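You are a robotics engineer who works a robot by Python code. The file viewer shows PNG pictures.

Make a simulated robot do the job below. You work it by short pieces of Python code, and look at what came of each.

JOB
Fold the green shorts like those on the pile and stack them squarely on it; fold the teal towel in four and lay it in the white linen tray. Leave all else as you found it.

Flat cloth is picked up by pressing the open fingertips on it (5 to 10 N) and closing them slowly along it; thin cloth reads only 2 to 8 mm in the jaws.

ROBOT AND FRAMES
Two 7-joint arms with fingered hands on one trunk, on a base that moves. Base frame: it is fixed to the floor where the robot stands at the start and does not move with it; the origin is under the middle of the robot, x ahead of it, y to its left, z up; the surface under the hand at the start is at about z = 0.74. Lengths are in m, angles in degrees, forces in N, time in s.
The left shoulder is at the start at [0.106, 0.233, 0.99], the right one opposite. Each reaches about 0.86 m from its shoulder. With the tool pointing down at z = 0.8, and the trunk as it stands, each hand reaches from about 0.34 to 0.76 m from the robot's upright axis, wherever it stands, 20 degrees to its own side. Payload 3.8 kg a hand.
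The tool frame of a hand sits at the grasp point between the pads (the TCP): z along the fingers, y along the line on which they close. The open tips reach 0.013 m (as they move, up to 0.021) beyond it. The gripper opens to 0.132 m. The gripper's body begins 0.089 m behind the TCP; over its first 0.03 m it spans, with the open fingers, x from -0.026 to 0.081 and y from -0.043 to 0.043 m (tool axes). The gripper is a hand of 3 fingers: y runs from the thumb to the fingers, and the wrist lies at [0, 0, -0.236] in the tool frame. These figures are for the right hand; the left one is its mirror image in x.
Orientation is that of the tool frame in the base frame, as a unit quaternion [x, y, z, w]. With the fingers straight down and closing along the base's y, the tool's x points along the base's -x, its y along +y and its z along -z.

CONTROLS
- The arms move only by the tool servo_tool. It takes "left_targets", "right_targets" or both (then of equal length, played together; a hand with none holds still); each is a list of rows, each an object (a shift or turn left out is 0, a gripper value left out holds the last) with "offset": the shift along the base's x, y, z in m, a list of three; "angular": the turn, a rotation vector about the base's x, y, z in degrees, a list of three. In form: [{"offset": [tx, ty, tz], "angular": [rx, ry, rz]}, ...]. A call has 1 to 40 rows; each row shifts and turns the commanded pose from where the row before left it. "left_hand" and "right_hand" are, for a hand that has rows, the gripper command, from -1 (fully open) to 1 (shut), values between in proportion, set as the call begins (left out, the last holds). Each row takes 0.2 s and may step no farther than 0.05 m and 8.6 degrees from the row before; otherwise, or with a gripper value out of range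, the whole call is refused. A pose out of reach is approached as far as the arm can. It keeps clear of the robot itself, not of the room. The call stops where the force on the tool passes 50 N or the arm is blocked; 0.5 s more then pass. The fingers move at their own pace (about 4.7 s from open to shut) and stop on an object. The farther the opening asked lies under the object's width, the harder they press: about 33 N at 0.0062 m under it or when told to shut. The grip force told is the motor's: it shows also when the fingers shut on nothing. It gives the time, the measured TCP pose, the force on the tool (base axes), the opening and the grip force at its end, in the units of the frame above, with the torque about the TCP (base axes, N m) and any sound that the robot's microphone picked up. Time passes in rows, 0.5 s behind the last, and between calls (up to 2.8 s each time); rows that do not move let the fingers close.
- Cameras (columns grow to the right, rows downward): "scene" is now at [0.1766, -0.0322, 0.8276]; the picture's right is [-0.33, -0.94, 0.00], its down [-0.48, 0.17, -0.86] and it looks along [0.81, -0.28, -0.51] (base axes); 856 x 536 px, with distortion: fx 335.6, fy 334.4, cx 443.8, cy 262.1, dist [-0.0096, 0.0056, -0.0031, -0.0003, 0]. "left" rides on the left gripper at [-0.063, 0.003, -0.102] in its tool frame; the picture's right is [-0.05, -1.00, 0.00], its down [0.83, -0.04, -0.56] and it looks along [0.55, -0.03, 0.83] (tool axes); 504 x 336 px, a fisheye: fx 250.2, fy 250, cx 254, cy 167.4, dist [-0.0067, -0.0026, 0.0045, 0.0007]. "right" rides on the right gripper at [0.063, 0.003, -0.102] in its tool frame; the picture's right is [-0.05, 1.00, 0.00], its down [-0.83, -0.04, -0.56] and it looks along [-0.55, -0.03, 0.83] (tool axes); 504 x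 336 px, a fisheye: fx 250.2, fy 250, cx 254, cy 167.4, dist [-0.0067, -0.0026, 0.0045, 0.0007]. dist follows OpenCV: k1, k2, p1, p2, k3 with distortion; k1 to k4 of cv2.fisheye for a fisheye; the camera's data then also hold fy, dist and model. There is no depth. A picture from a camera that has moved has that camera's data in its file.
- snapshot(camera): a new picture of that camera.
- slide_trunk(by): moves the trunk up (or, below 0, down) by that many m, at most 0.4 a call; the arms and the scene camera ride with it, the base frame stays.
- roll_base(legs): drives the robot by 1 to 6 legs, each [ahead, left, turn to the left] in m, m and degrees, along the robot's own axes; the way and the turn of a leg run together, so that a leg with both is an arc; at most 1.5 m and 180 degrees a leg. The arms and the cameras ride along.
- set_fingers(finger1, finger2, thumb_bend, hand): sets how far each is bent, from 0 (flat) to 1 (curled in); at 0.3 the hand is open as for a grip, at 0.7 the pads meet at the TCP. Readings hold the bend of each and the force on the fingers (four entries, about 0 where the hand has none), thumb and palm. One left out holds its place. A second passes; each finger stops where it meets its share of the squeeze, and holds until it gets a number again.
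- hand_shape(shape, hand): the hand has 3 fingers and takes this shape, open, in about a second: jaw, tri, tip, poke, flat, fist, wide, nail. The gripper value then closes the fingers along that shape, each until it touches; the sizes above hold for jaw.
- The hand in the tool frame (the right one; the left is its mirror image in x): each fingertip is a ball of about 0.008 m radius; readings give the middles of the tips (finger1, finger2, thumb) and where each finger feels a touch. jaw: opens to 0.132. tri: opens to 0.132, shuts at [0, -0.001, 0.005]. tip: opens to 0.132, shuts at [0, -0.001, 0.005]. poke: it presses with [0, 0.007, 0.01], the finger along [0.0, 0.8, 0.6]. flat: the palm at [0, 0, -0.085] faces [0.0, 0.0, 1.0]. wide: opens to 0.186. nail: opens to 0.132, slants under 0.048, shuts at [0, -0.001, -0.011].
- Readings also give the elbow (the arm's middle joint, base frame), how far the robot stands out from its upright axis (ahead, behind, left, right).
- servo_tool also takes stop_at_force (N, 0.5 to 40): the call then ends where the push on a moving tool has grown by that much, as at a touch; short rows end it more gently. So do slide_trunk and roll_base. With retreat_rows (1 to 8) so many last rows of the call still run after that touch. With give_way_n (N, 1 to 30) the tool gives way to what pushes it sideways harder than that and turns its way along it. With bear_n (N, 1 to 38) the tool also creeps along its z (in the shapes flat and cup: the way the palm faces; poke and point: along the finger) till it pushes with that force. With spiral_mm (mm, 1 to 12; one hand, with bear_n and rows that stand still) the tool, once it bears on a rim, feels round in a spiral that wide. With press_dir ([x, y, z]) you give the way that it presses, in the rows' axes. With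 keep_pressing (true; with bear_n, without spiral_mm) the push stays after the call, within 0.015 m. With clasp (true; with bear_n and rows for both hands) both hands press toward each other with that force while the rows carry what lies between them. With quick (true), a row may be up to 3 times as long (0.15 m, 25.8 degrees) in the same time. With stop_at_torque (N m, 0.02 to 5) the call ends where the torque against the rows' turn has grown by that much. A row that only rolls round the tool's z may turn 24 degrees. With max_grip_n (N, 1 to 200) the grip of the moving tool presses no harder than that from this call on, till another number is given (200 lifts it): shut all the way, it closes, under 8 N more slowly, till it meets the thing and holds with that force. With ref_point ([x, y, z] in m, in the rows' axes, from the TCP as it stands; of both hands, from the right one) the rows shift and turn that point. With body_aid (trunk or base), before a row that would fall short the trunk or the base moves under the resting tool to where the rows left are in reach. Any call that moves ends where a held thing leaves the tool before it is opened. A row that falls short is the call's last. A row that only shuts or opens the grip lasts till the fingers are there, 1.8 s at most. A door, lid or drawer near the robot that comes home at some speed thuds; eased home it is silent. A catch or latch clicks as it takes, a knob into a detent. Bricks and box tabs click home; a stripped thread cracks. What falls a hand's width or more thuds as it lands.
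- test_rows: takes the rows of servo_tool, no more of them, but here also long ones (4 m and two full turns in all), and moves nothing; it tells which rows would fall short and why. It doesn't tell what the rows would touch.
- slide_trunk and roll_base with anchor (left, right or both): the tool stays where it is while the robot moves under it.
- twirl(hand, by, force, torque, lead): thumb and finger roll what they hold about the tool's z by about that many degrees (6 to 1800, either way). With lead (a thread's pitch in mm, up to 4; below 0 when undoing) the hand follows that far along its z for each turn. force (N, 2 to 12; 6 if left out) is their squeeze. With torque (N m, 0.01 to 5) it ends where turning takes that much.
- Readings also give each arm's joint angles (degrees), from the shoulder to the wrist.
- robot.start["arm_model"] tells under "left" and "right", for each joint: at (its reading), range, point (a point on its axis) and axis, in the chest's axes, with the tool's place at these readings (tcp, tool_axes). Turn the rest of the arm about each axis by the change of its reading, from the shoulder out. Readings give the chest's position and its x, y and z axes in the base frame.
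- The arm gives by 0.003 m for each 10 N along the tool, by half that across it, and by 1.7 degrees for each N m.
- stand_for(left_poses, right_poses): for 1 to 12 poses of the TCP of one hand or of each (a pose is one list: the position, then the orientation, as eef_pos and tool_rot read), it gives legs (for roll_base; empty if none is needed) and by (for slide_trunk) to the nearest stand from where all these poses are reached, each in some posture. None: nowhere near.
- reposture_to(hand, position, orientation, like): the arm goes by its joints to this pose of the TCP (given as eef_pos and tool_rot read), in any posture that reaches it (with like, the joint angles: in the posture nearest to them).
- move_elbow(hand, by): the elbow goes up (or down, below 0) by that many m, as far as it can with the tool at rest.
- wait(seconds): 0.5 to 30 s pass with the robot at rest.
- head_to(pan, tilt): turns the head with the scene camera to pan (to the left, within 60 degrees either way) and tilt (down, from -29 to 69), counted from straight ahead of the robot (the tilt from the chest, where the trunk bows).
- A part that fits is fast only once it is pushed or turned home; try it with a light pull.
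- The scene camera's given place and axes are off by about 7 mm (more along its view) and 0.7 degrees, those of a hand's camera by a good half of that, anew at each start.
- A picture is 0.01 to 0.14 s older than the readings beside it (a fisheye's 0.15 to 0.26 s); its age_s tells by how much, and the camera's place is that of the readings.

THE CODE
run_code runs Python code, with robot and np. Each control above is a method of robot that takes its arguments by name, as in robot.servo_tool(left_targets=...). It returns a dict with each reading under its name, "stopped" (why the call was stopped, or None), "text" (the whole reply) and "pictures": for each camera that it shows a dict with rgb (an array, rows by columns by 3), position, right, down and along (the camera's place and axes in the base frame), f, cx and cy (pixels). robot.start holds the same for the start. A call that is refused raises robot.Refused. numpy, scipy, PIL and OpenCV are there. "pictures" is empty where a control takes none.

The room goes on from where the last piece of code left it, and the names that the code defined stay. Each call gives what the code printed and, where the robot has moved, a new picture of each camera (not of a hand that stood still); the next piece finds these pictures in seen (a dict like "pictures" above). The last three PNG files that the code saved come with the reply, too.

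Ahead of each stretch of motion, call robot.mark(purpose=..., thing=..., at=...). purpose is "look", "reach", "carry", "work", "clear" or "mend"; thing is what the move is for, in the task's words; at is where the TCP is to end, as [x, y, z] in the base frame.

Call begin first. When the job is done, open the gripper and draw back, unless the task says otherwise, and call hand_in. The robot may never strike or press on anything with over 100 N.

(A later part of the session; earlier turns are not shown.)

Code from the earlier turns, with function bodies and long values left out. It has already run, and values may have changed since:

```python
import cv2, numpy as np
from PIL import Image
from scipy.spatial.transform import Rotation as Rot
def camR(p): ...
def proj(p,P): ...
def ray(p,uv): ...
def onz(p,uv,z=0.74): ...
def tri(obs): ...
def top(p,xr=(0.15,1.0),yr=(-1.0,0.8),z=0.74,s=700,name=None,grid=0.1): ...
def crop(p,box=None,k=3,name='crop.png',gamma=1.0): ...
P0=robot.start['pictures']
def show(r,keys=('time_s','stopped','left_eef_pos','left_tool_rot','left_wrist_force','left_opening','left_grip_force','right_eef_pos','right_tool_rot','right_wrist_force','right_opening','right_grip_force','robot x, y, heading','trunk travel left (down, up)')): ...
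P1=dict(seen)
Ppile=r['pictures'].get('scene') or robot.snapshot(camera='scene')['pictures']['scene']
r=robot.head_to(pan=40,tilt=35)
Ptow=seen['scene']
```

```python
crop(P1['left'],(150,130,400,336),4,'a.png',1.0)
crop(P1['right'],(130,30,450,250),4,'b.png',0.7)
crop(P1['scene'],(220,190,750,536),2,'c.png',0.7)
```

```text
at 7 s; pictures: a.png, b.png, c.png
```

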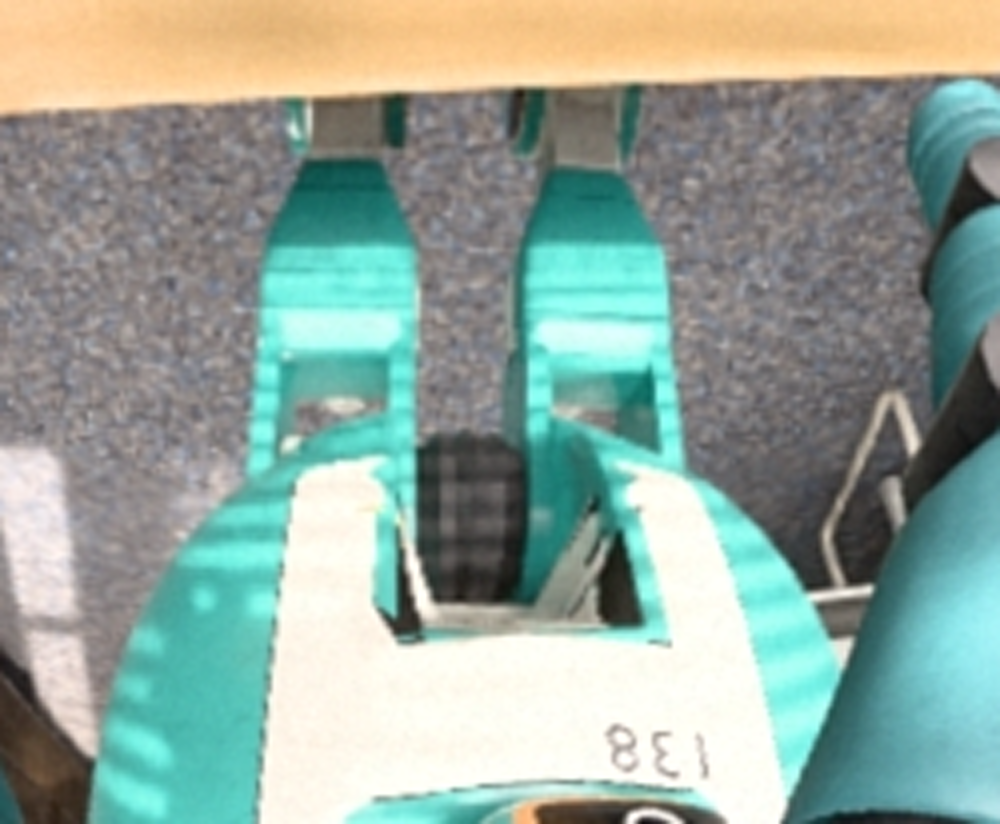

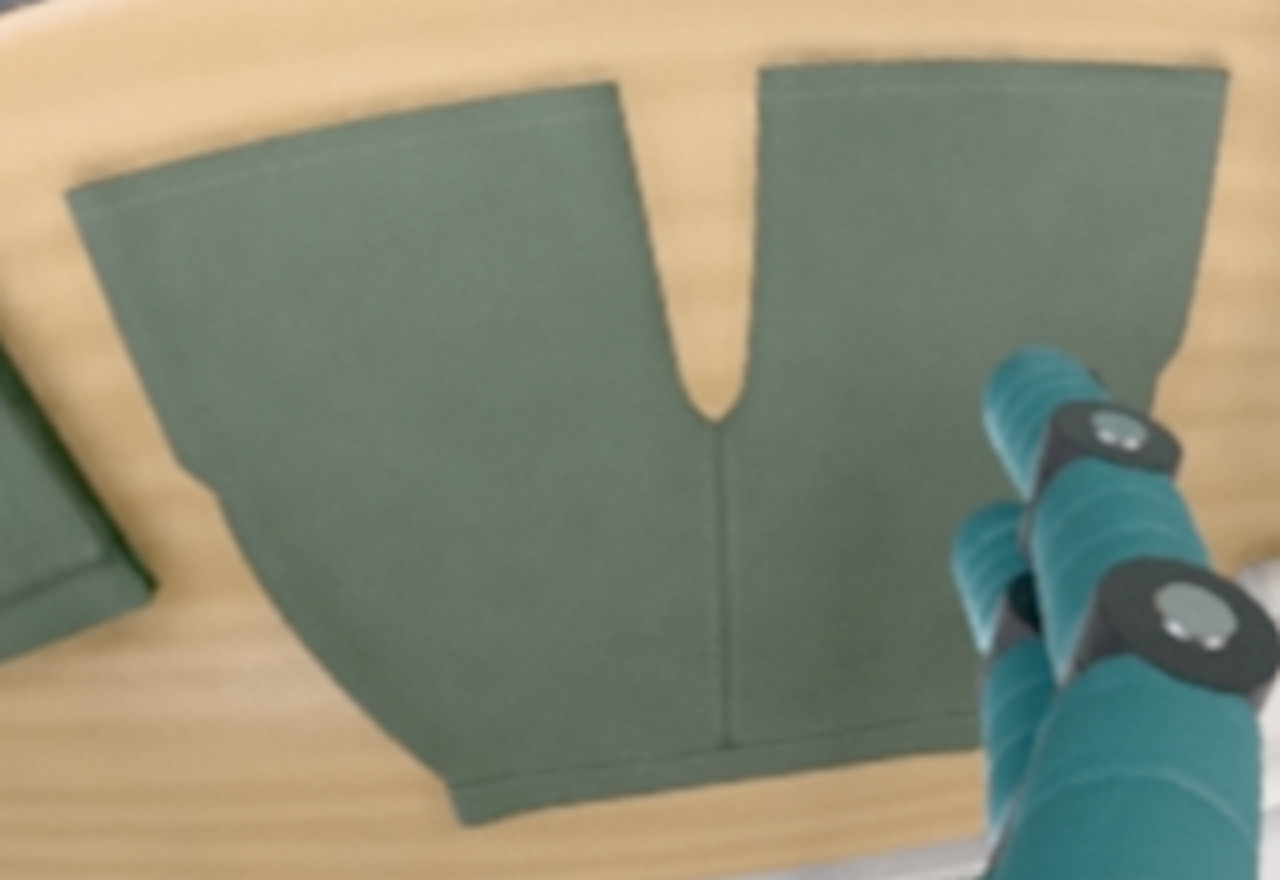

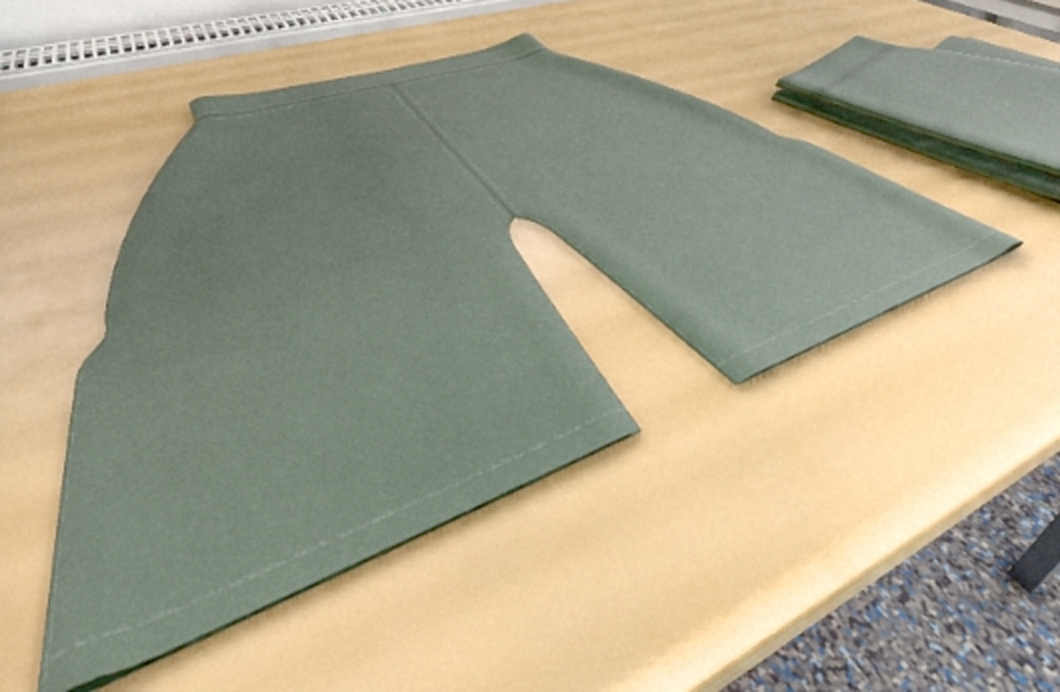

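```python
def px(box,k,u,v): return (box[0]+(u+.5)/k-.5, box[1]+(v+.5)/k-.5)
bR=(130,30); bS=(220,190)
pts={
'hemRo':[(P1['right'],px(bR,4,66,192)),(P0['right'],(93.5,113.5)),(P1['scene'],px(bS,2,1023,242))],
'hemRi':[(P1['right'],px(bR,4,617,82)),(P0['right'],(302.5,68.5)),(P1['scene'],px(bS,2,738,384)),(P1['left'],(419,106))],
'hemLi':[(P1['right'],px(bR,4,759,68)),(P0['right'],(357,64.5)),(P1['scene'],px(bS,2,640,431)),(P1['left'],(391,104.5)),(P0['left'],(451,162))],
'hemLo':[(P1['right'],px(bR,4,1229,69)),(P1['left'],(243,106)),(P0['left'],(235,175)),(Ptow,(550,455))],
'crotch':[(P1['right'],px(bR,4,716,424)),(P0['right'],(331,191)),(P1['scene'],px(bS,2,517,217)),(P1['left'],(416,11))],
'waistR':[(P1['right'],px(bR,4,466,826)),(P0['right'],(244,297)),(P1['scene'],px(bS,2,527,33))],
'bandC':[(P1['right'],px(bR,4,728,745)),(P0['right'],(326,276)),(P1['scene'],px(bS,2,391,85))],
}
for k,o in pts.items():
    X,e=tri(o); print(k,X,np.round(e,4))
    for p,uv in o: print('     ',p['model'],p['position'],onz(p,uv,0.75)[0])
print('waistL',onz(P1['scene'],px(bS,2,190,99),0.75),onz(Ptow,(715,247),0.75))
```

```text
hemRo [ 0.4077 -0.5454  0.7602] [0.0055 0.0043 0.0095]
      fisheye [ 0.3232 -0.3304  1.229 ] [ 0.4048 -0.5532  0.75  ]
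      fisheye [ 0.3213 -0.3302  1.031 ] [ 0.4064 -0.5539  0.75  ]
      radial [ 0.2007 -0.0322  1.0635] [ 0.4237 -0.5589  0.75  ]
hemRi [ 0.3816 -0.2758  0.7466] [0.0066 0.0062 0.0085 0.005 ]
      fisheye [ 0.3232 -0.3304  1.229 ] [ 0.3747 -0.2767  0.75  ]
      fisheye [ 0.3213 -0.3302  1.031 ] [ 0.3748 -0.2777  0.75  ]
      radial [ 0.2007 -0.0322  1.0635] [ 0.3892 -0.2742  0.75  ]
      fisheye [0.5018 0.0663 1.1634] [ 0.3877 -0.2719  0.75  ]
hemLi [ 0.374  -0.2066  0.7442] [0.0066 0.0058 0.0095 0.0042 0.0012]
      fisheye [ 0.3232 -0.3304  1.229 ] [ 0.3669 -0.2086  0.75  ]
      fisheye [ 0.3213 -0.3302  1.031 ] [ 0.3676 -0.2117  0.75  ]
      radial [ 0.2007 -0.0322  1.0635] [ 0.3815 -0.2041  0.75  ]
      fisheye [0.5018 0.0663 1.1634] [ 0.3801 -0.2022  0.75  ]
      fisheye [0.5    0.0668 0.9657] [ 0.3768 -0.1981  0.75  ]
hemLo [0.3441 0.0783 0.7475] [0.0084 0.0043 0.0014 0.006 ]
      fisheye [ 0.3232 -0.3304  1.229 ] [0.3361 0.0723 0.75  ]
      fisheye [0.5018 0.0663 1.1634] [0.3495 0.0779 0.75  ]
      fisheye [0.5    0.0668 0.9657] [0.3444 0.0789 0.75  ]
      radial [0.1809 0.0608 1.0563] [0.3491 0.0803 0.75  ]
crotch [ 0.5665 -0.2208  0.7446] [0.0065 0.0073 0.011  0.0036]
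      fisheye [ 0.3232 -0.3304  1.229 ] [ 0.5567 -0.2237  0.75  ]
      fisheye [ 0.3213 -0.3302  1.031 ] [ 0.5529 -0.2261  0.75  ]
      radial [ 0.2007 -0.0322  1.0635] [ 0.5771 -0.2209  0.75  ]
      fisheye [0.5018 0.0663 1.1634] [ 0.569  -0.2158  0.75  ]
waistR [ 0.8648 -0.3746  0.7613] [0.0088 0.0083 0.017 ]
      fisheye [ 0.3232 -0.3304  1.229 ] [ 0.8654 -0.3786  0.75  ]
      fisheye [ 0.3213 -0.3302  1.031 ] [ 0.8714 -0.3799  0.75  ]
      radial [ 0.2007 -0.0322  1.0635] [ 0.9283 -0.3939  0.75  ]
bandC [ 0.8054 -0.1913  0.7507] [0.0084 0.0071 0.0153]
      fisheye [ 0.3232 -0.3304  1.229 ] [ 0.7958 -0.1968  0.75  ]
      fisheye [ 0.3213 -0.3302  1.031 ] [ 0.7938 -0.1964  0.75  ]
      radial [ 0.2007 -0.0322  1.0635] [ 0.8378 -0.1908  0.75  ]
waistL [[0.8737 0.0141 0.75  ]] [[0.8462 0.0146 0.75  ]]
at 7 s; pictures: none, as the robot has not moved
```

```python
from scipy.optimize import least_squares
for PP in (P0,P1):
    for c in PP: PP[c]['cam']=c
Ppile['cam']='scene'; Ptow['cam']='scene'
def montage(items,name,k=8,h=14):
    tiles=[]
    for lab,p,uv in items:
        u,v=uv
        M=np.array([[k,0,-(u-h)*k],[0,k,-(v-h)*k]],float)
        t=cv2.warpAffine(np.ascontiguousarray(p['rgb']),M,(2*h*k,2*h*k),flags=cv2.INTER_CUBIC)
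        t=(255*(t/255.)**0.7).astype(np.uint8)
        cv2.drawMarker(t,(h*k,h*k),(255,0,0),0,16,1); cv2.putText(t,lab,(2,12),0,0.45,(255,0,255),1)
        tiles.append(t)
    n=6
    while len(tiles)%n: tiles.append(np.zeros_like(tiles[0]))
    Image.fromarray(np.vstack([np.hstack(tiles[i:i+n]) for i in range(0,len(tiles),n)])).save(name)
pts['hemRo']+= [(Ppile,(534,280)),(P0['scene'],(805,137))]
pts['hemRi']+= [(Ppile,(436,377)),(P0['scene'],(634,171))]
pts['hemLi']+= [(Ppile,(396,417)),(P0['scene'],(572,181))]
pts['hemLo']+= [(P0['scene'],(75,254))]
pts['crotch']+=[(Ppile,(322,329))]
pts['waistR']+=[(Ppile,(315,231)),(P0['scene'],(484,95))]
pts['bandC']+=[(Ppile,(239,273))]
pts['waistL']=[(P1['scene'],px(bS,2,190,99)),(Ptow,(715,247)),(Ppile,(87,316)),(P0['scene'],(290,106))]
pts['tabR']=[(Ppile,(645,221)),(P1['right'],(9,95))]
pts['tabL']=[(Ptow,(182,323)),(P1['left'],(69,161)),(P0['left'],(25,220))]
items=[(k+' '+p['cam'][0],p,uv) for k,o in pts.items() for p,uv in o]
montage(items[:24],'a.png'); montage(items[24:],'b.png')
print(len(items))
```

```text
46
at 7 s; pictures: a.png, b.png
```

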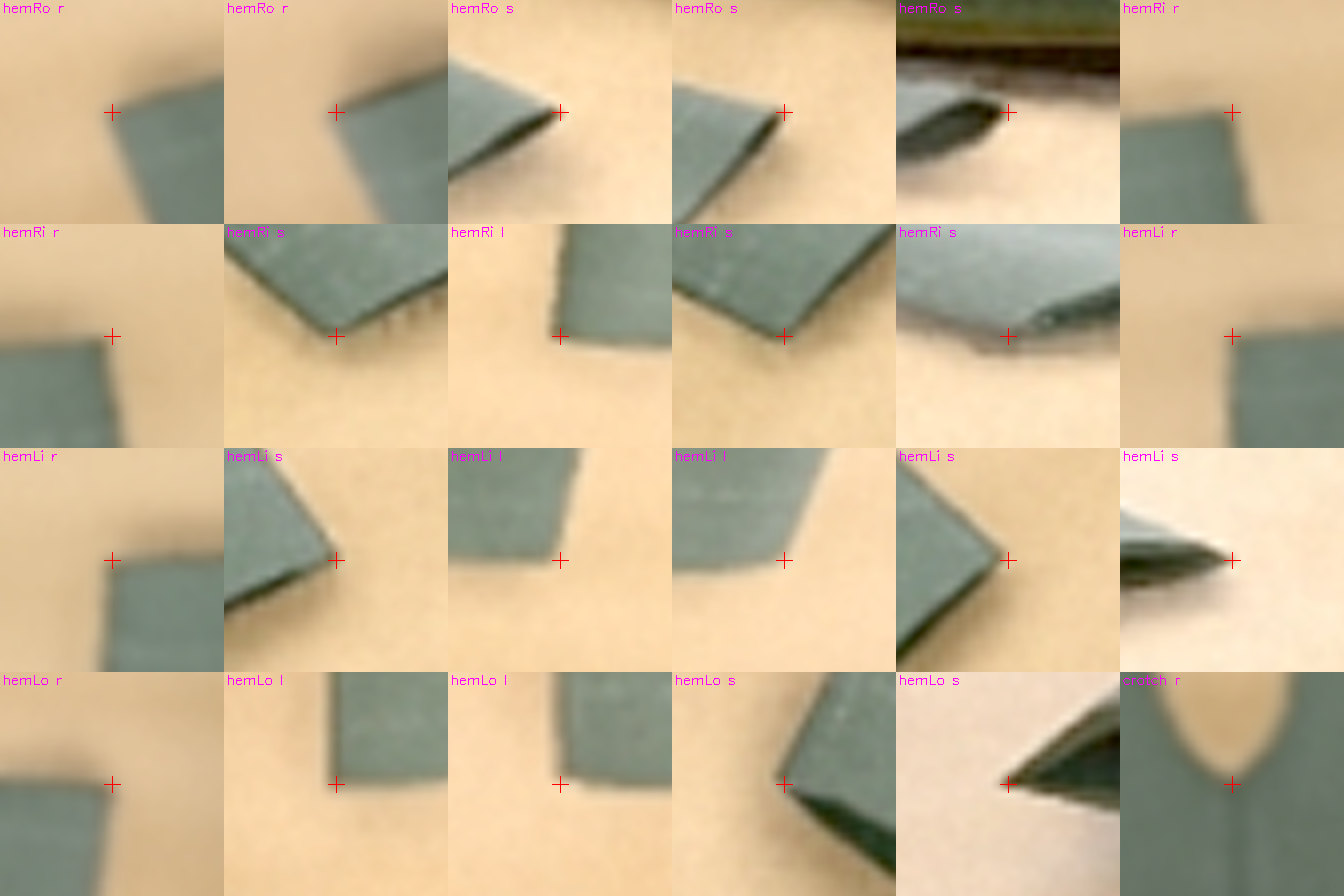

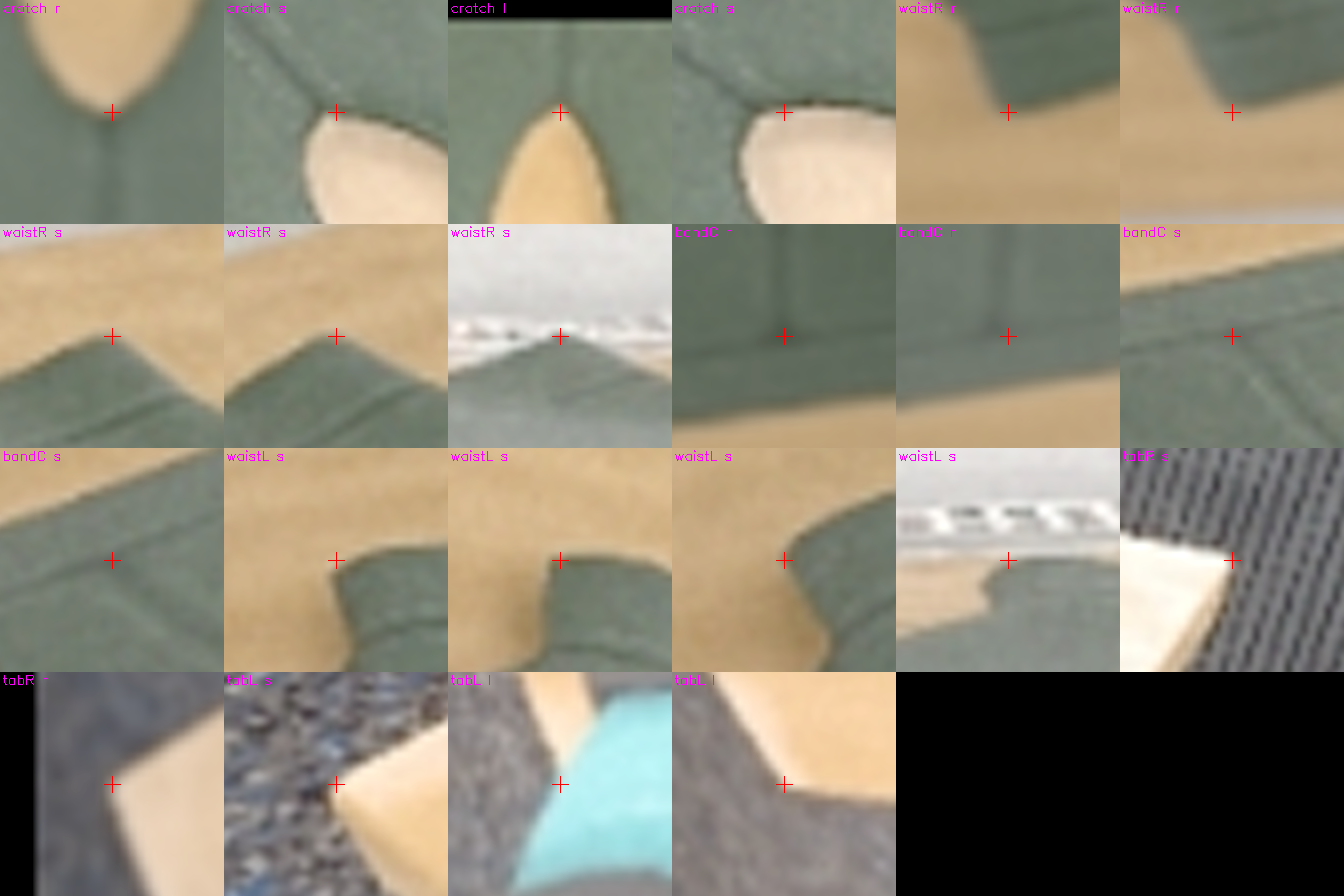

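```python
def nud(k,i,du,dv):
    p,uv=pts[k][i]; pts[k][i]=(p,(uv[0]+du,uv[1]+dv))
nud('hemRo',3,-.5,0); nud('hemRo',4,-.5,0); nud('hemRi',1,-.8,.3); nud('hemRi',3,-1,.5); nud('hemLi',1,-.5,.5); nud('hemLi',3,-1,0); nud('hemLi',5,-.5,-.3)
nud('crotch',1,-.7,0); nud('crotch',2,-1.2,-.2); nud('crotch',3,.3,-.5); nud('crotch',4,-2.5,-.3)
nud('waistR',0,-.5,.3); nud('waistR',1,-.7,0); nud('waistR',2,-.8,-.3); nud('waistR',3,-.7,-.5)
nud('bandC',1,-1.2,0); nud('waistL',0,-.5,1); nud('waistL',1,-1,0); nud('waistL',3,-2.5,2)
del pts['tabL'][1]
CAL={c:np.zeros(6) for c in ('scene','left','right')}
def fix(p,cam=None,cal=None):
    cam=cam or p['cam']; d=(cal or CAL)[cam]; q=dict(p); R=camR(p); R2=R@Rot.from_rotvec(d[:3]).as_matrix()
    q['position']=p['position']+R@d[3:]; q['right'],q['down'],q['along']=R2.T; q['cam']=cam
    return q
def bundle(pts,zfix={}):
    names=list(pts); X0=np.array([tri(pts[k])[0] for k in names])
    sig={'scene':(np.radians(.5),.006),'left':(np.radians(.4),.004),'right':(np.radians(.4),.004)}
    def res(x):
        cal={c:x[6*i:6*i+6] for i,c in enumerate(('scene','left','right'))}; X=x[18:].reshape(-1,3); r=[]
        for c in cal: r+=list(cal[c][:3]/sig[c][0])+list(cal[c][3:]/sig[c][1])
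        for k,x3 in zip(names,X):
            for p,uv in pts[k]: r+=list((proj(fix(p,cal=cal),x3)-uv)/0.7)
            if k in zfix: r.append((x3[2]-zfix[k][0])/zfix[k][1])
        return np.array(r)
    s=least_squares(res,np.r_[np.zeros(18),X0.ravel()],loss='soft_l1',x_scale=0.01)
    return {c:s.x[6*i:6*i+6] for i,c in enumerate(('scene','left','right'))},dict(zip(names,s.x[18:].reshape(-1,3))),s
cal,K,s_=bundle(pts,{'tabL':(0.74,.003),'tabR':(0.74,.003)})
print(np.sqrt(np.mean(s_.fun**2)))
for c in cal: print(c,np.degrees(cal[c][:3]),cal[c][3:])
for k in K: print(k,K[k])
CAL.update(cal)
top(fix(P1['scene']),xr=(0.25,1.0),yr=(-1.05,0.3),z=0.75,s=900,name='a.png',grid=0.05)
top(fix(P1['right']),xr=(0.25,1.0),yr=(-1.05,0.3),z=0.75,s=900,name='b.png',grid=0.05)
top(fix(Ptow),xr=(0.15,1.0),yr=(-0.2,0.7),z=0.74,s=900,name='c.png',grid=0.05)
```

```text
0.6477636485818936
scene [-0.516   0.6255 -0.2317] [-0.0002  0.0047  0.0011]
left [-0.5438  0.0844 -0.068 ] [ 0.0039 -0.0022  0.003 ]
right [-0.6409 -0.1766 -0.1632] [ 0.0035  0.0035 -0.0016]
hemRo [ 0.4131 -0.5554  0.7498]
hemRi [ 0.3826 -0.2752  0.7451]
hemLi [ 0.3748 -0.2061  0.7454]
hemLo [0.3447 0.0741 0.7501]
crotch [ 0.5674 -0.2212  0.7455]
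waistR [ 0.879  -0.378   0.7588]
bandC [ 0.8118 -0.1933  0.7495]
waistL [0.8309 0.0074 0.7515]
tabR [ 0.3655 -1.0471  0.7395]
tabL [0.2007 0.4995 0.7421]
at 7 s; pictures: a.png, b.png, c.png
```

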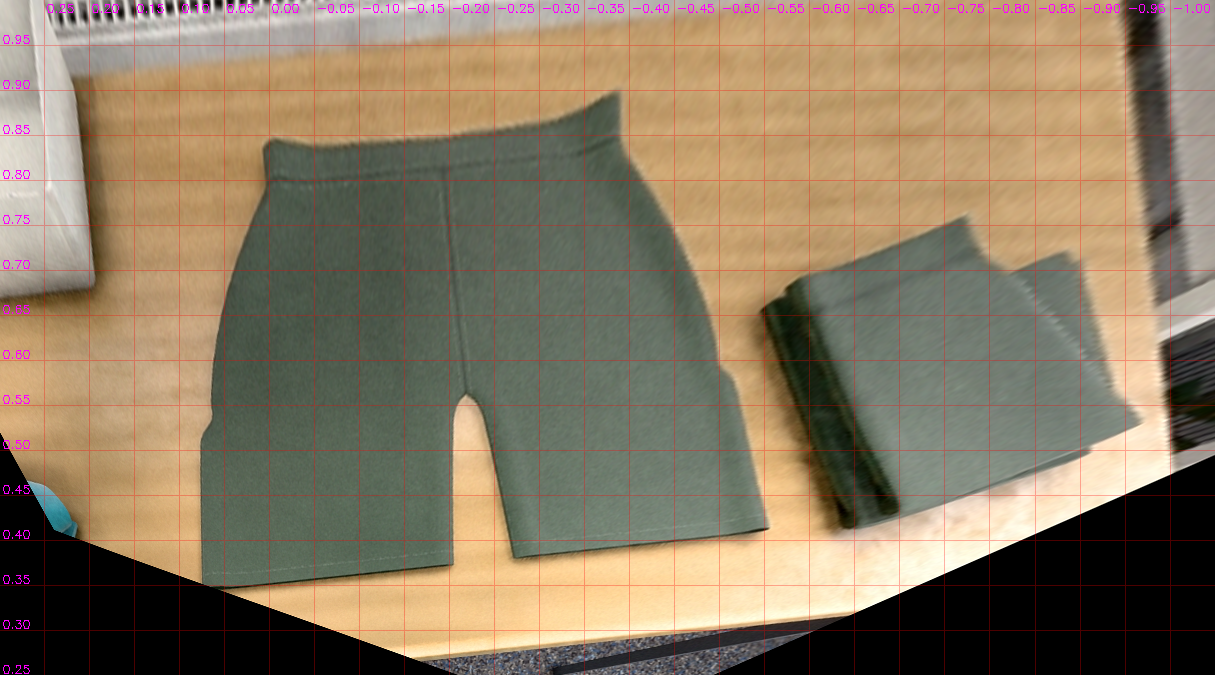

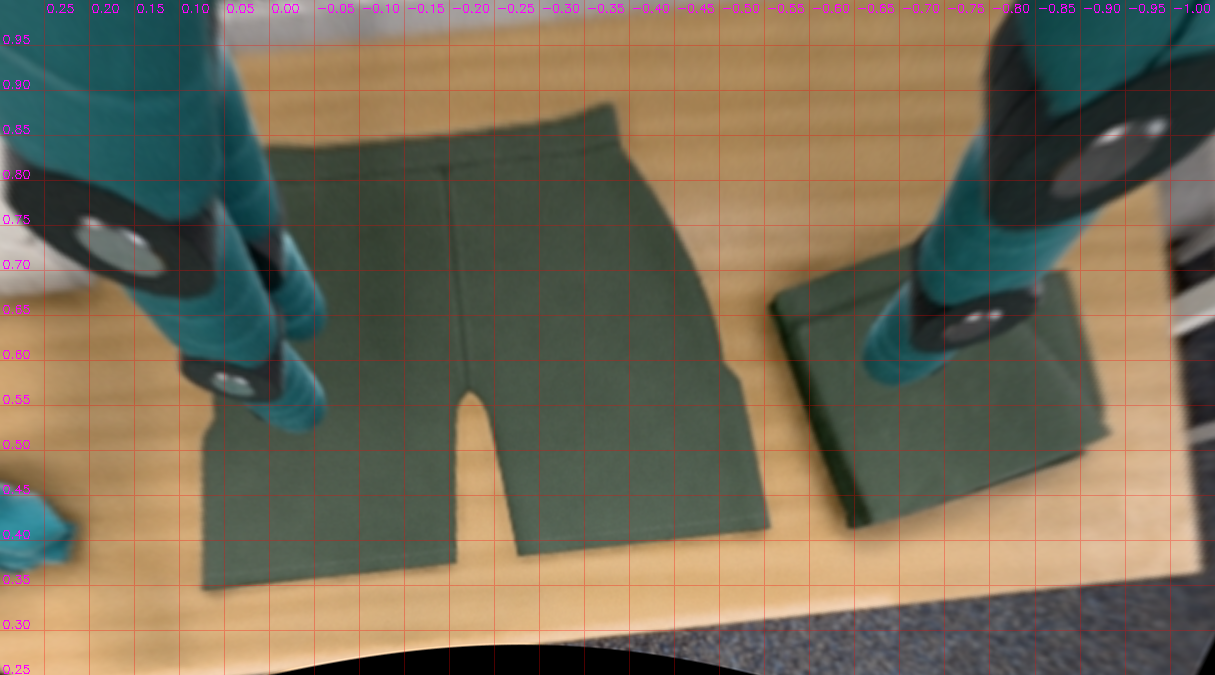

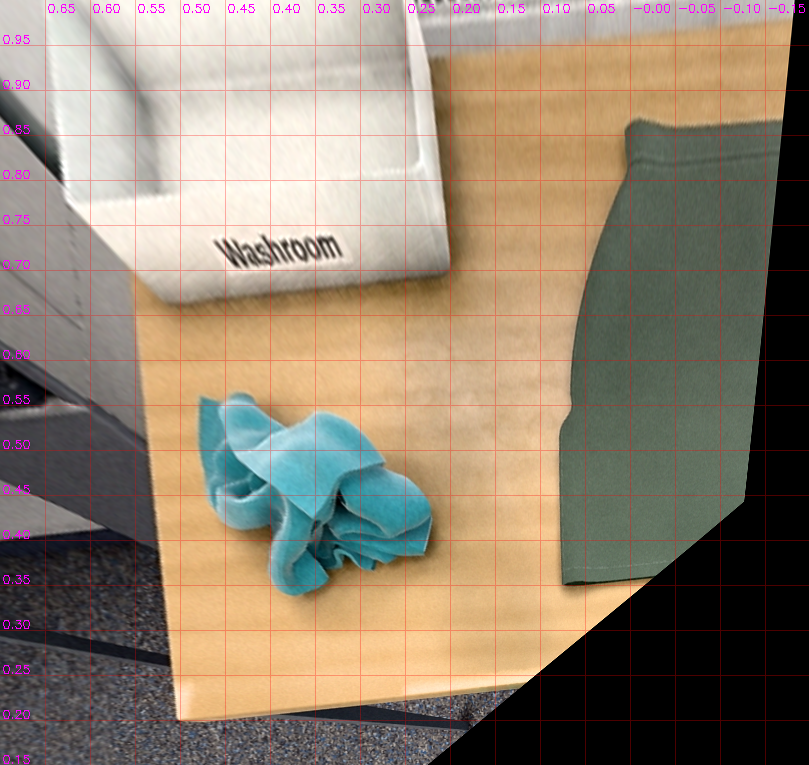

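```python
S1=fix(P1['scene']); SP=fix(Ppile); R1=fix(P1['right']); R0=fix(P0['right']); S0=fix(P0['scene']); ST=fix(Ptow); L1=fix(P1['left']); L0=fix(P0['left'])
a=lambda u,v: px((590,180),5,u,v); b=lambda u,v: px((420,185),7,u,v); c=lambda u,v: px((30,65),6,u,v); d=lambda u,v: px((0,105),6,u,v); e=lambda u,v: px((615,80),6,u,v)
pp={'top_farL':[(S1,a(93,255)),(SP,b(112,340)),(R1,c(828,685)),(R0,d(848,828)),(S0,e(120,120))],
'bot_farL':[(S1,a(82,292)),(SP,b(108,385)),(R1,c(838,668)),(R0,d(862,790)),(S0,e(98,185))],
'top_nearL':[(S1,a(955,530)),(SP,b(990,472)),(R1,c(440,142)),(R0,d(250,150))],
'bot_nearL':[(S1,a(918,585)),(SP,b(968,540)),(R1,c(490,116)),(R0,d(320,103)),(S0,e(1428,295))],
'top_nearR':[(S1,a(1103,277)),(SP,b(1075,180)),(R1,c(86,440))],
'bot_nearR':[(S1,a(1114,332)),(SP,b(1097,235)),(R1,c(106,392))],
'top_hemR':[(S1,a(527,141)),(SP,b(558,117)),(R1,c(288,745)),(R0,d(300,822))],
'top_waistR':[(S1,a(293,139)),(SP,b(315,157)),(S0,e(355,80))]}
PK={}
for k,o in pp.items():
    X,er=tri(o); PK[k]=X; print(k,X,np.round(er,4))
print(np.degrees(np.arctan2(*(PK['top_farL']-PK['top_nearL'])[[1,0]])),np.linalg.norm(PK['top_farL']-PK['top_nearL']))
print(np.degrees(np.arctan2(*(PK['bot_farL']-PK['bot_nearL'])[[1,0]])),np.linalg.norm(PK['bot_farL']-PK['bot_nearL']))
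print(np.degrees(np.arctan2(*(PK['top_nearL']-PK['top_nearR'])[[1,0]])),np.linalg.norm(PK['top_nearL']-PK['top_nearR']))
top(S1,xr=(0.35,0.8),yr=(-1.0,-0.45),z=0.777,s=1500,name='a.png',grid=0.05)
top(R1,xr=(0.35,0.8),yr=(-1.0,-0.45),z=0.777,s=1500,name='b.png',grid=0.05)
crop(Ptow,(400,130,630,260),5,'c.png',1.5)
```

```text
top_farL [ 0.6593 -0.5521  0.7668] [0.001  0.0004 0.0024 0.0015 0.0008]
bot_farL [ 0.6624 -0.554   0.7491] [0.001  0.001  0.0016 0.0011 0.001 ]
top_nearL [ 0.4154 -0.6556  0.7696] [0.0008 0.0004 0.001  0.0019]
bot_nearL [ 0.4119 -0.641   0.7543] [0.0014 0.0004 0.0009 0.0009 0.0004]
top_nearR [ 0.5095 -0.911   0.7678] [0.0008 0.0006 0.0012]
bot_nearR [ 0.4936 -0.9012  0.7529] [0.0007 0.0009 0.0012]
top_hemR [ 0.7052 -0.8658  0.7569] [0.0037 0.0049 0.015  0.0066]
top_waistR [ 0.7258 -0.7251  0.7688] [0.0019 0.0011 0.003 ]
22.994548181476624 0.26500843532393176
19.16006993125353 0.26523195089972085
110.21980078693703 0.2721585391999805
at 7 s; pictures: a.png, b.png, c.png
```

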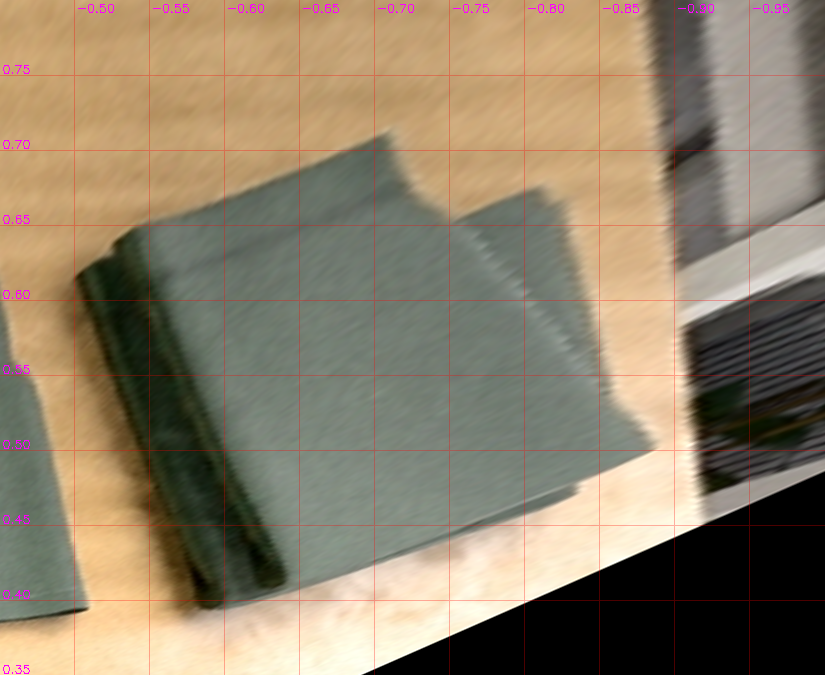

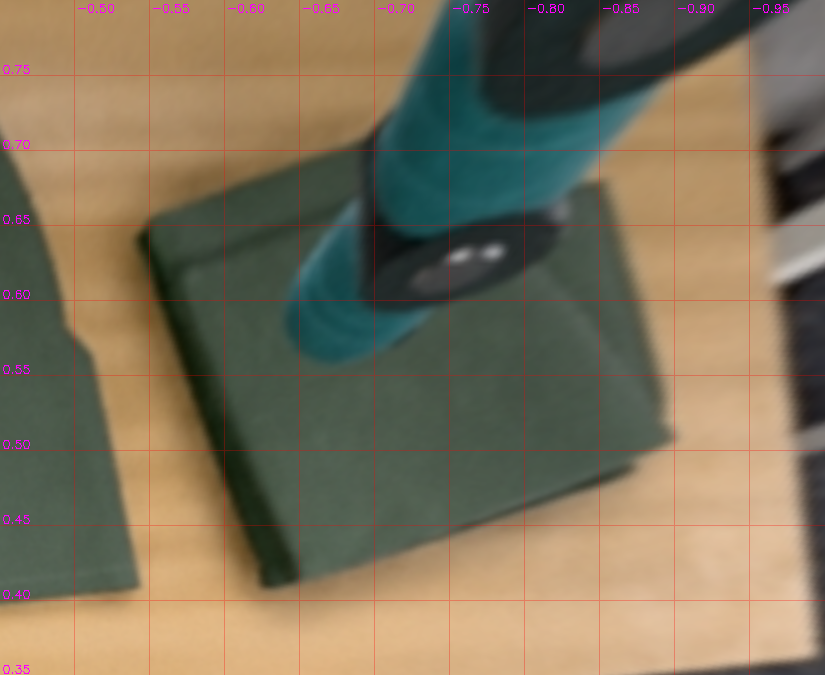

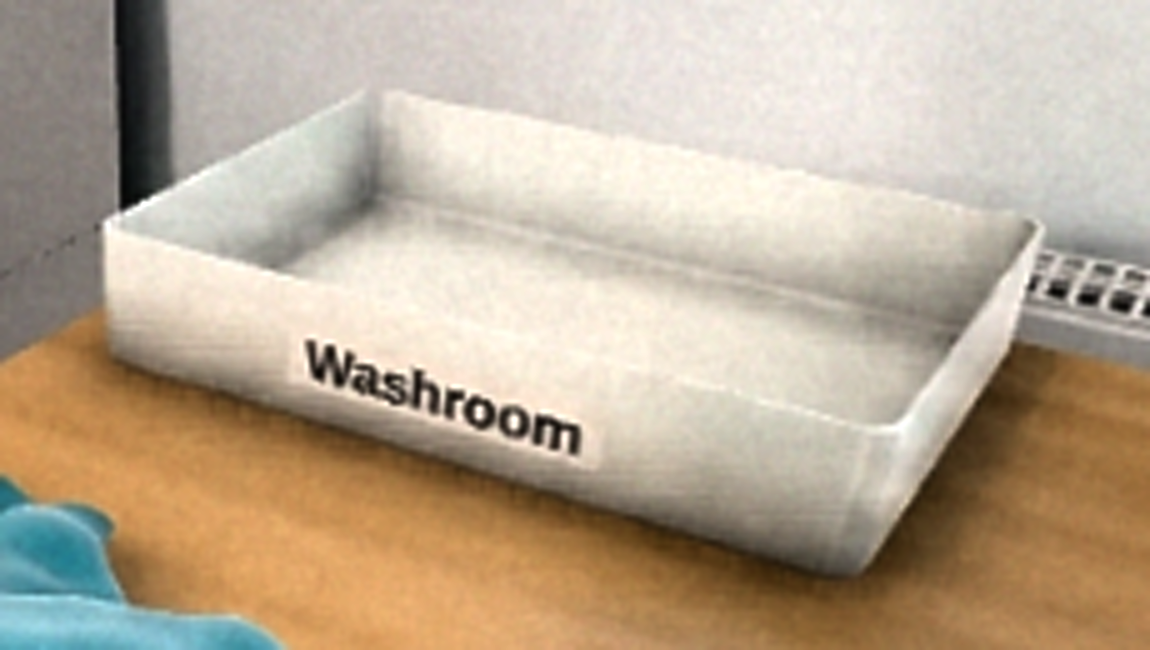

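```python
AM=robot.start['arm_model']
def rodr(a,t):
    K_=np.array([[0,-a[2],a[1]],[a[2],0,-a[0]],[-a[1],a[0],0]]); return np.eye(3)+np.sin(t)*K_+(1-np.cos(t))*K_@K_
MOD={h:dict(at=np.array(AM[h]['at']),rng=np.array(AM[h]['range']),pt=np.array(AM[h]['point']),ax=np.array(AM[h]['axis'])/np.linalg.norm(AM[h]['axis'],axis=1,keepdims=True),tcp=np.array(AM[h]['tcp']),R=np.array(AM[h]['tool_axes']).T) for h in ('left','right')}
def fk(h,q):
    m=MOD[h]; R=np.eye(3); t=np.zeros(3); P=[];A=[]
    for i in range(7):
        P.append(R@m['pt'][i]+t); A.append(R@m['ax'][i])
        Ri=rodr(m['ax'][i],np.radians(q[i]-m['at'][i])); t=R@(m['pt'][i]-Ri@m['pt'][i])+t; R=R@Ri
    return R@m['tcp']+t,R@m['R'],np.array(P),np.array(A)
def ik(h,p,R,q0,it=60,marg=3):
    m=MOD[h]; q=np.array(q0,float); lo=m['rng'][:,0]+marg; hi=m['rng'][:,1]-marg; mid=(lo+hi)/2
    for k in range(it):
        t,Rt,P,A=fk(h,q); e=np.r_[p-t,0.3*Rot.from_matrix(R@Rt.T).as_rotvec()]
        if np.linalg.norm(e)<3e-4 and k>3: break
        J=np.r_[np.cross(A,t-P).T,0.3*A.T]
        w=np.ones(7)
        for _ in range(2):
            Jw=J*w; dq=w*(Jw.T@np.linalg.solve(Jw@Jw.T+1e-4*np.eye(6),e))
            w=np.where(((q<=lo+1e-6)&(dq<0))|((q>=hi-1e-6)&(dq>0)),0,w)
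        g=-0.03*((q-mid)/(hi-lo)*2)**5*(k<it-15); dq=dq+g-np.linalg.pinv(J,1e-2)@(J@g)
        q=np.clip(q+np.degrees(dq*min(1,0.3/max(1e-9,np.abs(dq).max()))),lo,hi)
    t,Rt,P,A=fk(h,q)
    return q,np.linalg.norm(p-t),np.degrees(np.linalg.norm(Rot.from_matrix(R@Rt.T).as_rotvec())),P
def Rz(d): return Rot.from_euler('z',d,degrees=True).as_matrix()
def chest(base,tr):
    f=tr/0.2; pos=np.array([0.0581-0.0757*f,0,0.9842+0.1994*f]); pit=33.6-26.7*f
    Rb=Rz(base[2]); return np.array([base[0],base[1],0])+Rb@pos,Rb@Rot.from_euler('y',pit,degrees=True).as_matrix()
DOWN=np.diag([-1.,1,-1])
def ori(yaw,lean=(0,0)):
    # tool down, closing axis at yaw from base y; lean = (deg,azimuth) that the fingers point toward
    az=np.radians(lean[1]); ax=np.array([np.sin(az),-np.cos(az),0])
    return rodr(ax,np.radians(lean[0]))@Rz(yaw)@DOWN
def follow(h,poses,base,tr,q0):
    c,Rc=chest(base,tr); out=[]; q=q0
    for p,R in poses:
        q,ep,er,P=ik(h,Rc.T@(np.array(p)-c),Rc.T@R,q); out.append((q,ep,er,P@Rc.T+c,np.array(p)))
    return out
def segd(a,b,c,d):
    t=np.linspace(0,1,8)[:,None]; A=a+(b-a)*t; B=c+(d-c)*t
    return np.linalg.norm(A[:,None]-B[None],axis=2).min()
def armdist(l,r):
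    L=[l[3][1],l[3][3],l[3][5],l[4]]; R_=[r[3][1],r[3][3],r[3][5],r[4]]
    return min(segd(L[i],L[i+1],R_[j],R_[j+1]) for i in range(3) for j in range(3))
th=np.radians(6.2); U=np.array([np.cos(th),np.sin(th),0]); V=np.array([-np.sin(th),np.cos(th),0]); O=np.array([0.379,-0.2406,0])
for k in K: print(k,(K[k]-O)@U,(K[k]-O)@V)
def SV(s,v,z): return O+s*U+v*V+np.array([0,0,z])
def arc(s,v,n=7,hf=0.8):
    return [SV(s,v*np.cos(a),0.75+hf*v*np.sin(a)) for a in np.linspace(0,np.pi,n)]
qL=MOD['left']['at']; qR=MOD['right']['at']
for base in [(0.02,-0.2,6),(0.05,-0.2,6),(0.02,-0.15,-15),(0.02,-0.2,-15),(0.02,-0.25,-15),(0.02,-0.2,-25),(0.02,-0.25,-25),(0.02,-0.15,-25)]:
  for tr in (0.0,0.06):
    l=follow('left',[(p,ori(6.2,(10,6))) for p in arc(0.43,0.17)],base,tr,qL)
    r=follow('right',[(p,ori(6.2)) for p in arc(0.05,0.29)],base,tr,qR)
    print(base,tr,'L',[round(x[1]*1000) for x in l],'R',[round(x[1]*1000) for x in r],'d',round(min(armdist(a_,b_) for a_,b_ in zip(l,r)),3))
```

```text
hemRo -0.00014918262915552676 -0.3166846725860366
hemRi -0.00016256950821473703 -0.0348312228418176
hemLi -0.00043496598583231546 0.03475056058885953
hemLo -0.00012430990763140278 0.31653134881958217
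crotch 0.18937652687476628 -0.001018918974651065
waistR 0.48225890312933795 -0.19055584243910997
bandC 0.43540063171348864 0.0003038444654356769
waistL 0.4760183888699566 0.19775231821297617
tabR -0.10055228923617184 -0.8003237517603342
tabL -0.097291080849008 0.7549813248544529
(0.02, -0.2, 6) 0.0 L [29, 35, 56, 88, 123, 154, 170] R [0, 0, 4, 0, 0, 0, 0] d 0.024
(0.02, -0.2, 6) 0.06 L [56, 56, 72, 103, 141, 176, 198] R [0, 0, 0, 0, 0, 0, 0] d 0.021
(0.05, -0.2, 6) 0.0 L [0, 7, 29, 61, 97, 127, 143] R [0, 8, 14, 4, 0, 0, 0] d 0.023
(0.05, -0.2, 6) 0.06 L [27, 28, 45, 77, 115, 150, 172] R [0, 0, 0, 0, 0, 0, 0] d 0.022
(0.02, -0.15, -15) 0.0 L [0, 0, 0, 21, 58, 88, 103] R [0, 0, 0, 0, 0, 0, 0] d 0.056
(0.02, -0.15, -15) 0.06 L [0, 0, 0, 36, 76, 112, 134] R [0, 0, 0, 0, 0, 0, 0] d 0.055
(0.02, -0.2, -15) 0.0 L [0, 0, 0, 5, 39, 66, 79] R [7, 0, 0, 0, 0, 0, 0] d 0.039
(0.02, -0.2, -15) 0.06 L [0, 0, 0, 18, 53, 86, 106] R [23, 0, 0, 0, 0, 0, 0] d 0.043
(0.02, -0.25, -15) 0.0 L [0, 0, 0, 0, 21, 43, 54] R [41, 10, 0, 0, 0, 0, 0] d 0.032
(0.02, -0.25, -15) 0.06 L [0, 0, 0, 5, 37, 66, 84] R [63, 15, 0, 0, 0, 0, 0] d 0.036
(0.02, -0.2, -25) 0.0 L [0, 0, 0, 0, 0, 25, 36] R [41, 7, 0, 0, 0, 0, 0] d 0.047
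(0.02, -0.2, -25) 0.06 L [0, 0, 0, 0, 15, 45, 63] R [71, 13, 0, 0, 0, 0, 0] d 0.062
(0.02, -0.25, -25) 0.0 L [0, 0, 0, 0, 0, 4, 15] R [89, 34, 0, 0, 0, 0, 0] d 0.036
(0.02, -0.25, -25) 0.06 L [0, 0, 0, 0, 0, 26, 42] R [109, 43, 0, 0, 0, 0, 0] d 0.06
(0.02, -0.15, -25) 0.0 L [0, 0, 0, 0, 20, 48, 61] R [11, 0, 0, 0, 0, 0, 0] d 0.057
(0.02, -0.15, -25) 0.06 L [0, 0, 0, 0, 37, 70, 90] R [27, 0, 0, 0, 0, 0, 0] d 0.073
at 7 s; pictures: none, as the robot has not moved
```

```python
def stand(dist,v,hd): 
    p=SV(-0.099-dist,v,0); return (p[0],p[1],hd)
for nm,sg,vs in (('start',1,(0.25,0.2,0.15,0.1)),('end',-1,(0.05,0,-0.05,-0.1,-0.15))):
  for hd in (-15,-25,-35):
    for v in vs:
        base=stand(0.235,v,hd); tr=0
        l=follow('left',[(SV(0.41,sg*0.19,0.75),ori(6.2,(0 if sg>0 else 15,6)))]*2,base,tr,qL)
        r=follow('right',[(SV(0.05,sg*0.29,0.75),ori(6.2))]*2,base,tr,qR)
        print(nm,hd,v,np.round(base,3),'L',round(l[-1][1]*1000),l[-1][0].round(),'R',round(r[-1][1]*1000),r[-1][0].round(),'d',round(armdist(l[-1],r[-1]),3))
crop(P0['left'],(150,200,400,336),4,'a.png',1.0)
```

```text
start -15 0.25 [  0.02   -0.028 -15.   ] L 0 [118.  41. -75.  34. -90.  90. -49.] R 0 [ 161.    8. -112.   92.  -49.   52.  162.] d 0.095
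start -15 0.2 [  0.025  -0.078 -15.   ] L 0 [116.  51. -74.  47. -89.  90. -47.] R 0 [ 162.    1. -110.   82.  -46.   55.  162.] d 0.087
start -15 0.15 [  0.031  -0.128 -15.   ] L 0 [113.  59. -73.  55. -88.  89. -48.] R 0 [ 162.   -8. -109.   70.  -42.   59.  160.] d 0.065
start -15 0.1 [  0.036  -0.177 -15.   ] L 0 [111.  66. -72.  59. -88.  89. -50.] R 0 [ 161.  -18. -108.   54.  -39.   66.  157.] d 0.041
start -25 0.25 [  0.02   -0.028 -25.   ] L 0 [112.  63. -73.  58. -88.  89. -39.] R 0 [ 160.   -1. -106.   82.  -51.   58.  157.] d 0.111
start -25 0.2 [  0.025  -0.078 -25.   ] L 0 [109.  71. -72.  65. -86.  88. -40.] R 0 [ 161.   -9. -104.   71.  -47.   61.  156.] d 0.087
start -25 0.15 [  0.031  -0.128 -25.   ] L 0 [106.  78. -72.  70. -85.  87. -43.] R 0 [ 162.  -18. -103.   58.  -44.   66.  153.] d 0.06
start -25 0.1 [  0.036  -0.177 -25.   ] L 0 [103.  85. -72.  72. -83.  85. -46.] R 27 [151. -20. -87.  53. -68.  74. 164.] d 0.063
start -35 0.25 [  0.02   -0.028 -35.   ] L 0 [105.  82. -72.  72. -83.  86. -35.] R 0 [ 160.  -10. -100.   71.  -52.   63.  150.] d 0.095
start -35 0.2 [  0.025  -0.078 -35.   ] L 0 [101.  90. -72.  76. -81.  83. -38.] R 0 [162. -19. -99.  60. -48.  66. 148.] d 0.064
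start -35 0.15 [  0.031  -0.128 -35.   ] L 0 [ 99.  97. -73.  79. -79.  81. -42.] R 27 [160. -20. -92.  58. -57.  67. 156.] d 0.061
start -35 0.1 [  0.036  -0.177 -35.   ] L 0 [ 96. 103. -75.  81. -76.  78. -47.] R 70 [167. -20. -96.  57. -50.  59. 160.] d 0.065
end -15 0.05 [  0.042  -0.227 -15.   ] L 29 [125.  10. -83.   5. -93.  77. -46.] R 0 [128.  73. -95. 116. -82.  75. 137.] d 0.263
end -15 0 [  0.047  -0.277 -15.   ] L 0 [ 123.   20.  -77.   18. -100.   79.  -43.] R 0 [129.  67. -94. 118. -83.  75. 146.] d 0.27
end -15 -0.05 [  0.052  -0.326 -15.   ] L 0 [ 119.   37.  -76.   46. -102.   80.  -32.] R 0 [131.  59. -94. 118. -83.  74. 154.] d 0.296
end -15 -0.1 [  0.058  -0.376 -15.   ] L 0 [ 117.   47.  -76.   59. -102.   81.  -29.] R 0 [132.  51. -93. 117. -82.  74. 161.] d 0.3
end -15 -0.15 [  0.063  -0.426 -15.   ] L 0 [ 114.   56.  -75.   68. -102.   80.  -29.] R 0 [135.  43. -94. 114. -81.  73. 166.] d 0.301
end -25 0.05 [  0.042  -0.227 -25.   ] L 0 [ 120.   35.  -77.   35. -101.   81.  -31.] R 0 [129.  58. -93. 105. -81.  76. 133.] d 0.298
end -25 0 [  0.047  -0.277 -25.   ] L 0 [ 117.   48.  -76.   54. -102.   82.  -25.] R 0 [130.  52. -93. 107. -81.  76. 140.] d 0.307
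end -25 -0.05 [  0.052  -0.326 -25.   ] L 0 [ 114.   57.  -75.   67. -102.   81.  -23.] R 0 [132.  45. -92. 107. -81.  75. 147.] d 0.31
end -25 -0.1 [  0.058  -0.376 -25.   ] L 0 [ 111.   66.  -74.   75. -101.   81.  -23.] R 0 [134.  38. -92. 106. -80.  75. 153.] d 0.31
end -25 -0.15 [  0.063  -0.426 -25.   ] L 0 [ 108.   74.  -73.   82. -100.   79.  -24.] R 0 [136.  31. -92. 104. -80.  74. 158.] d 0.308
end -35 0.05 [  0.042  -0.227 -35.   ] L 0 [ 114.   58.  -76.   60. -101.   82.  -20.] R 0 [130.  42. -92.  94. -80.  77. 126.] d 0.312
end -35 0 [  0.047  -0.277 -35.   ] L 0 [ 111.   67.  -75.   71. -101.   82.  -18.] R 0 [132.  38. -91.  96. -80.  77. 133.] d 0.313
end -35 -0.05 [  0.052  -0.326 -35.   ] L 0 [ 108.   76.  -74.   80. -100.   80.  -18.] R 0 [134.  32. -91.  96. -79.  76. 140.] d 0.313
end -35 -0.1 [  0.058  -0.376 -35.   ] L 0 [105.  84. -74.  87. -98.  78. -19.] R 0 [135.  25. -91.  95. -79.  76. 145.] d 0.312
end -35 -0.15 [  0.063  -0.426 -35.   ] L 0 [102.  92. -73.  92. -96.  75. -21.] R 0 [137.  19. -90.  93. -78.  75. 150.] d 0.285
at 7 s; pictures: a.png
```

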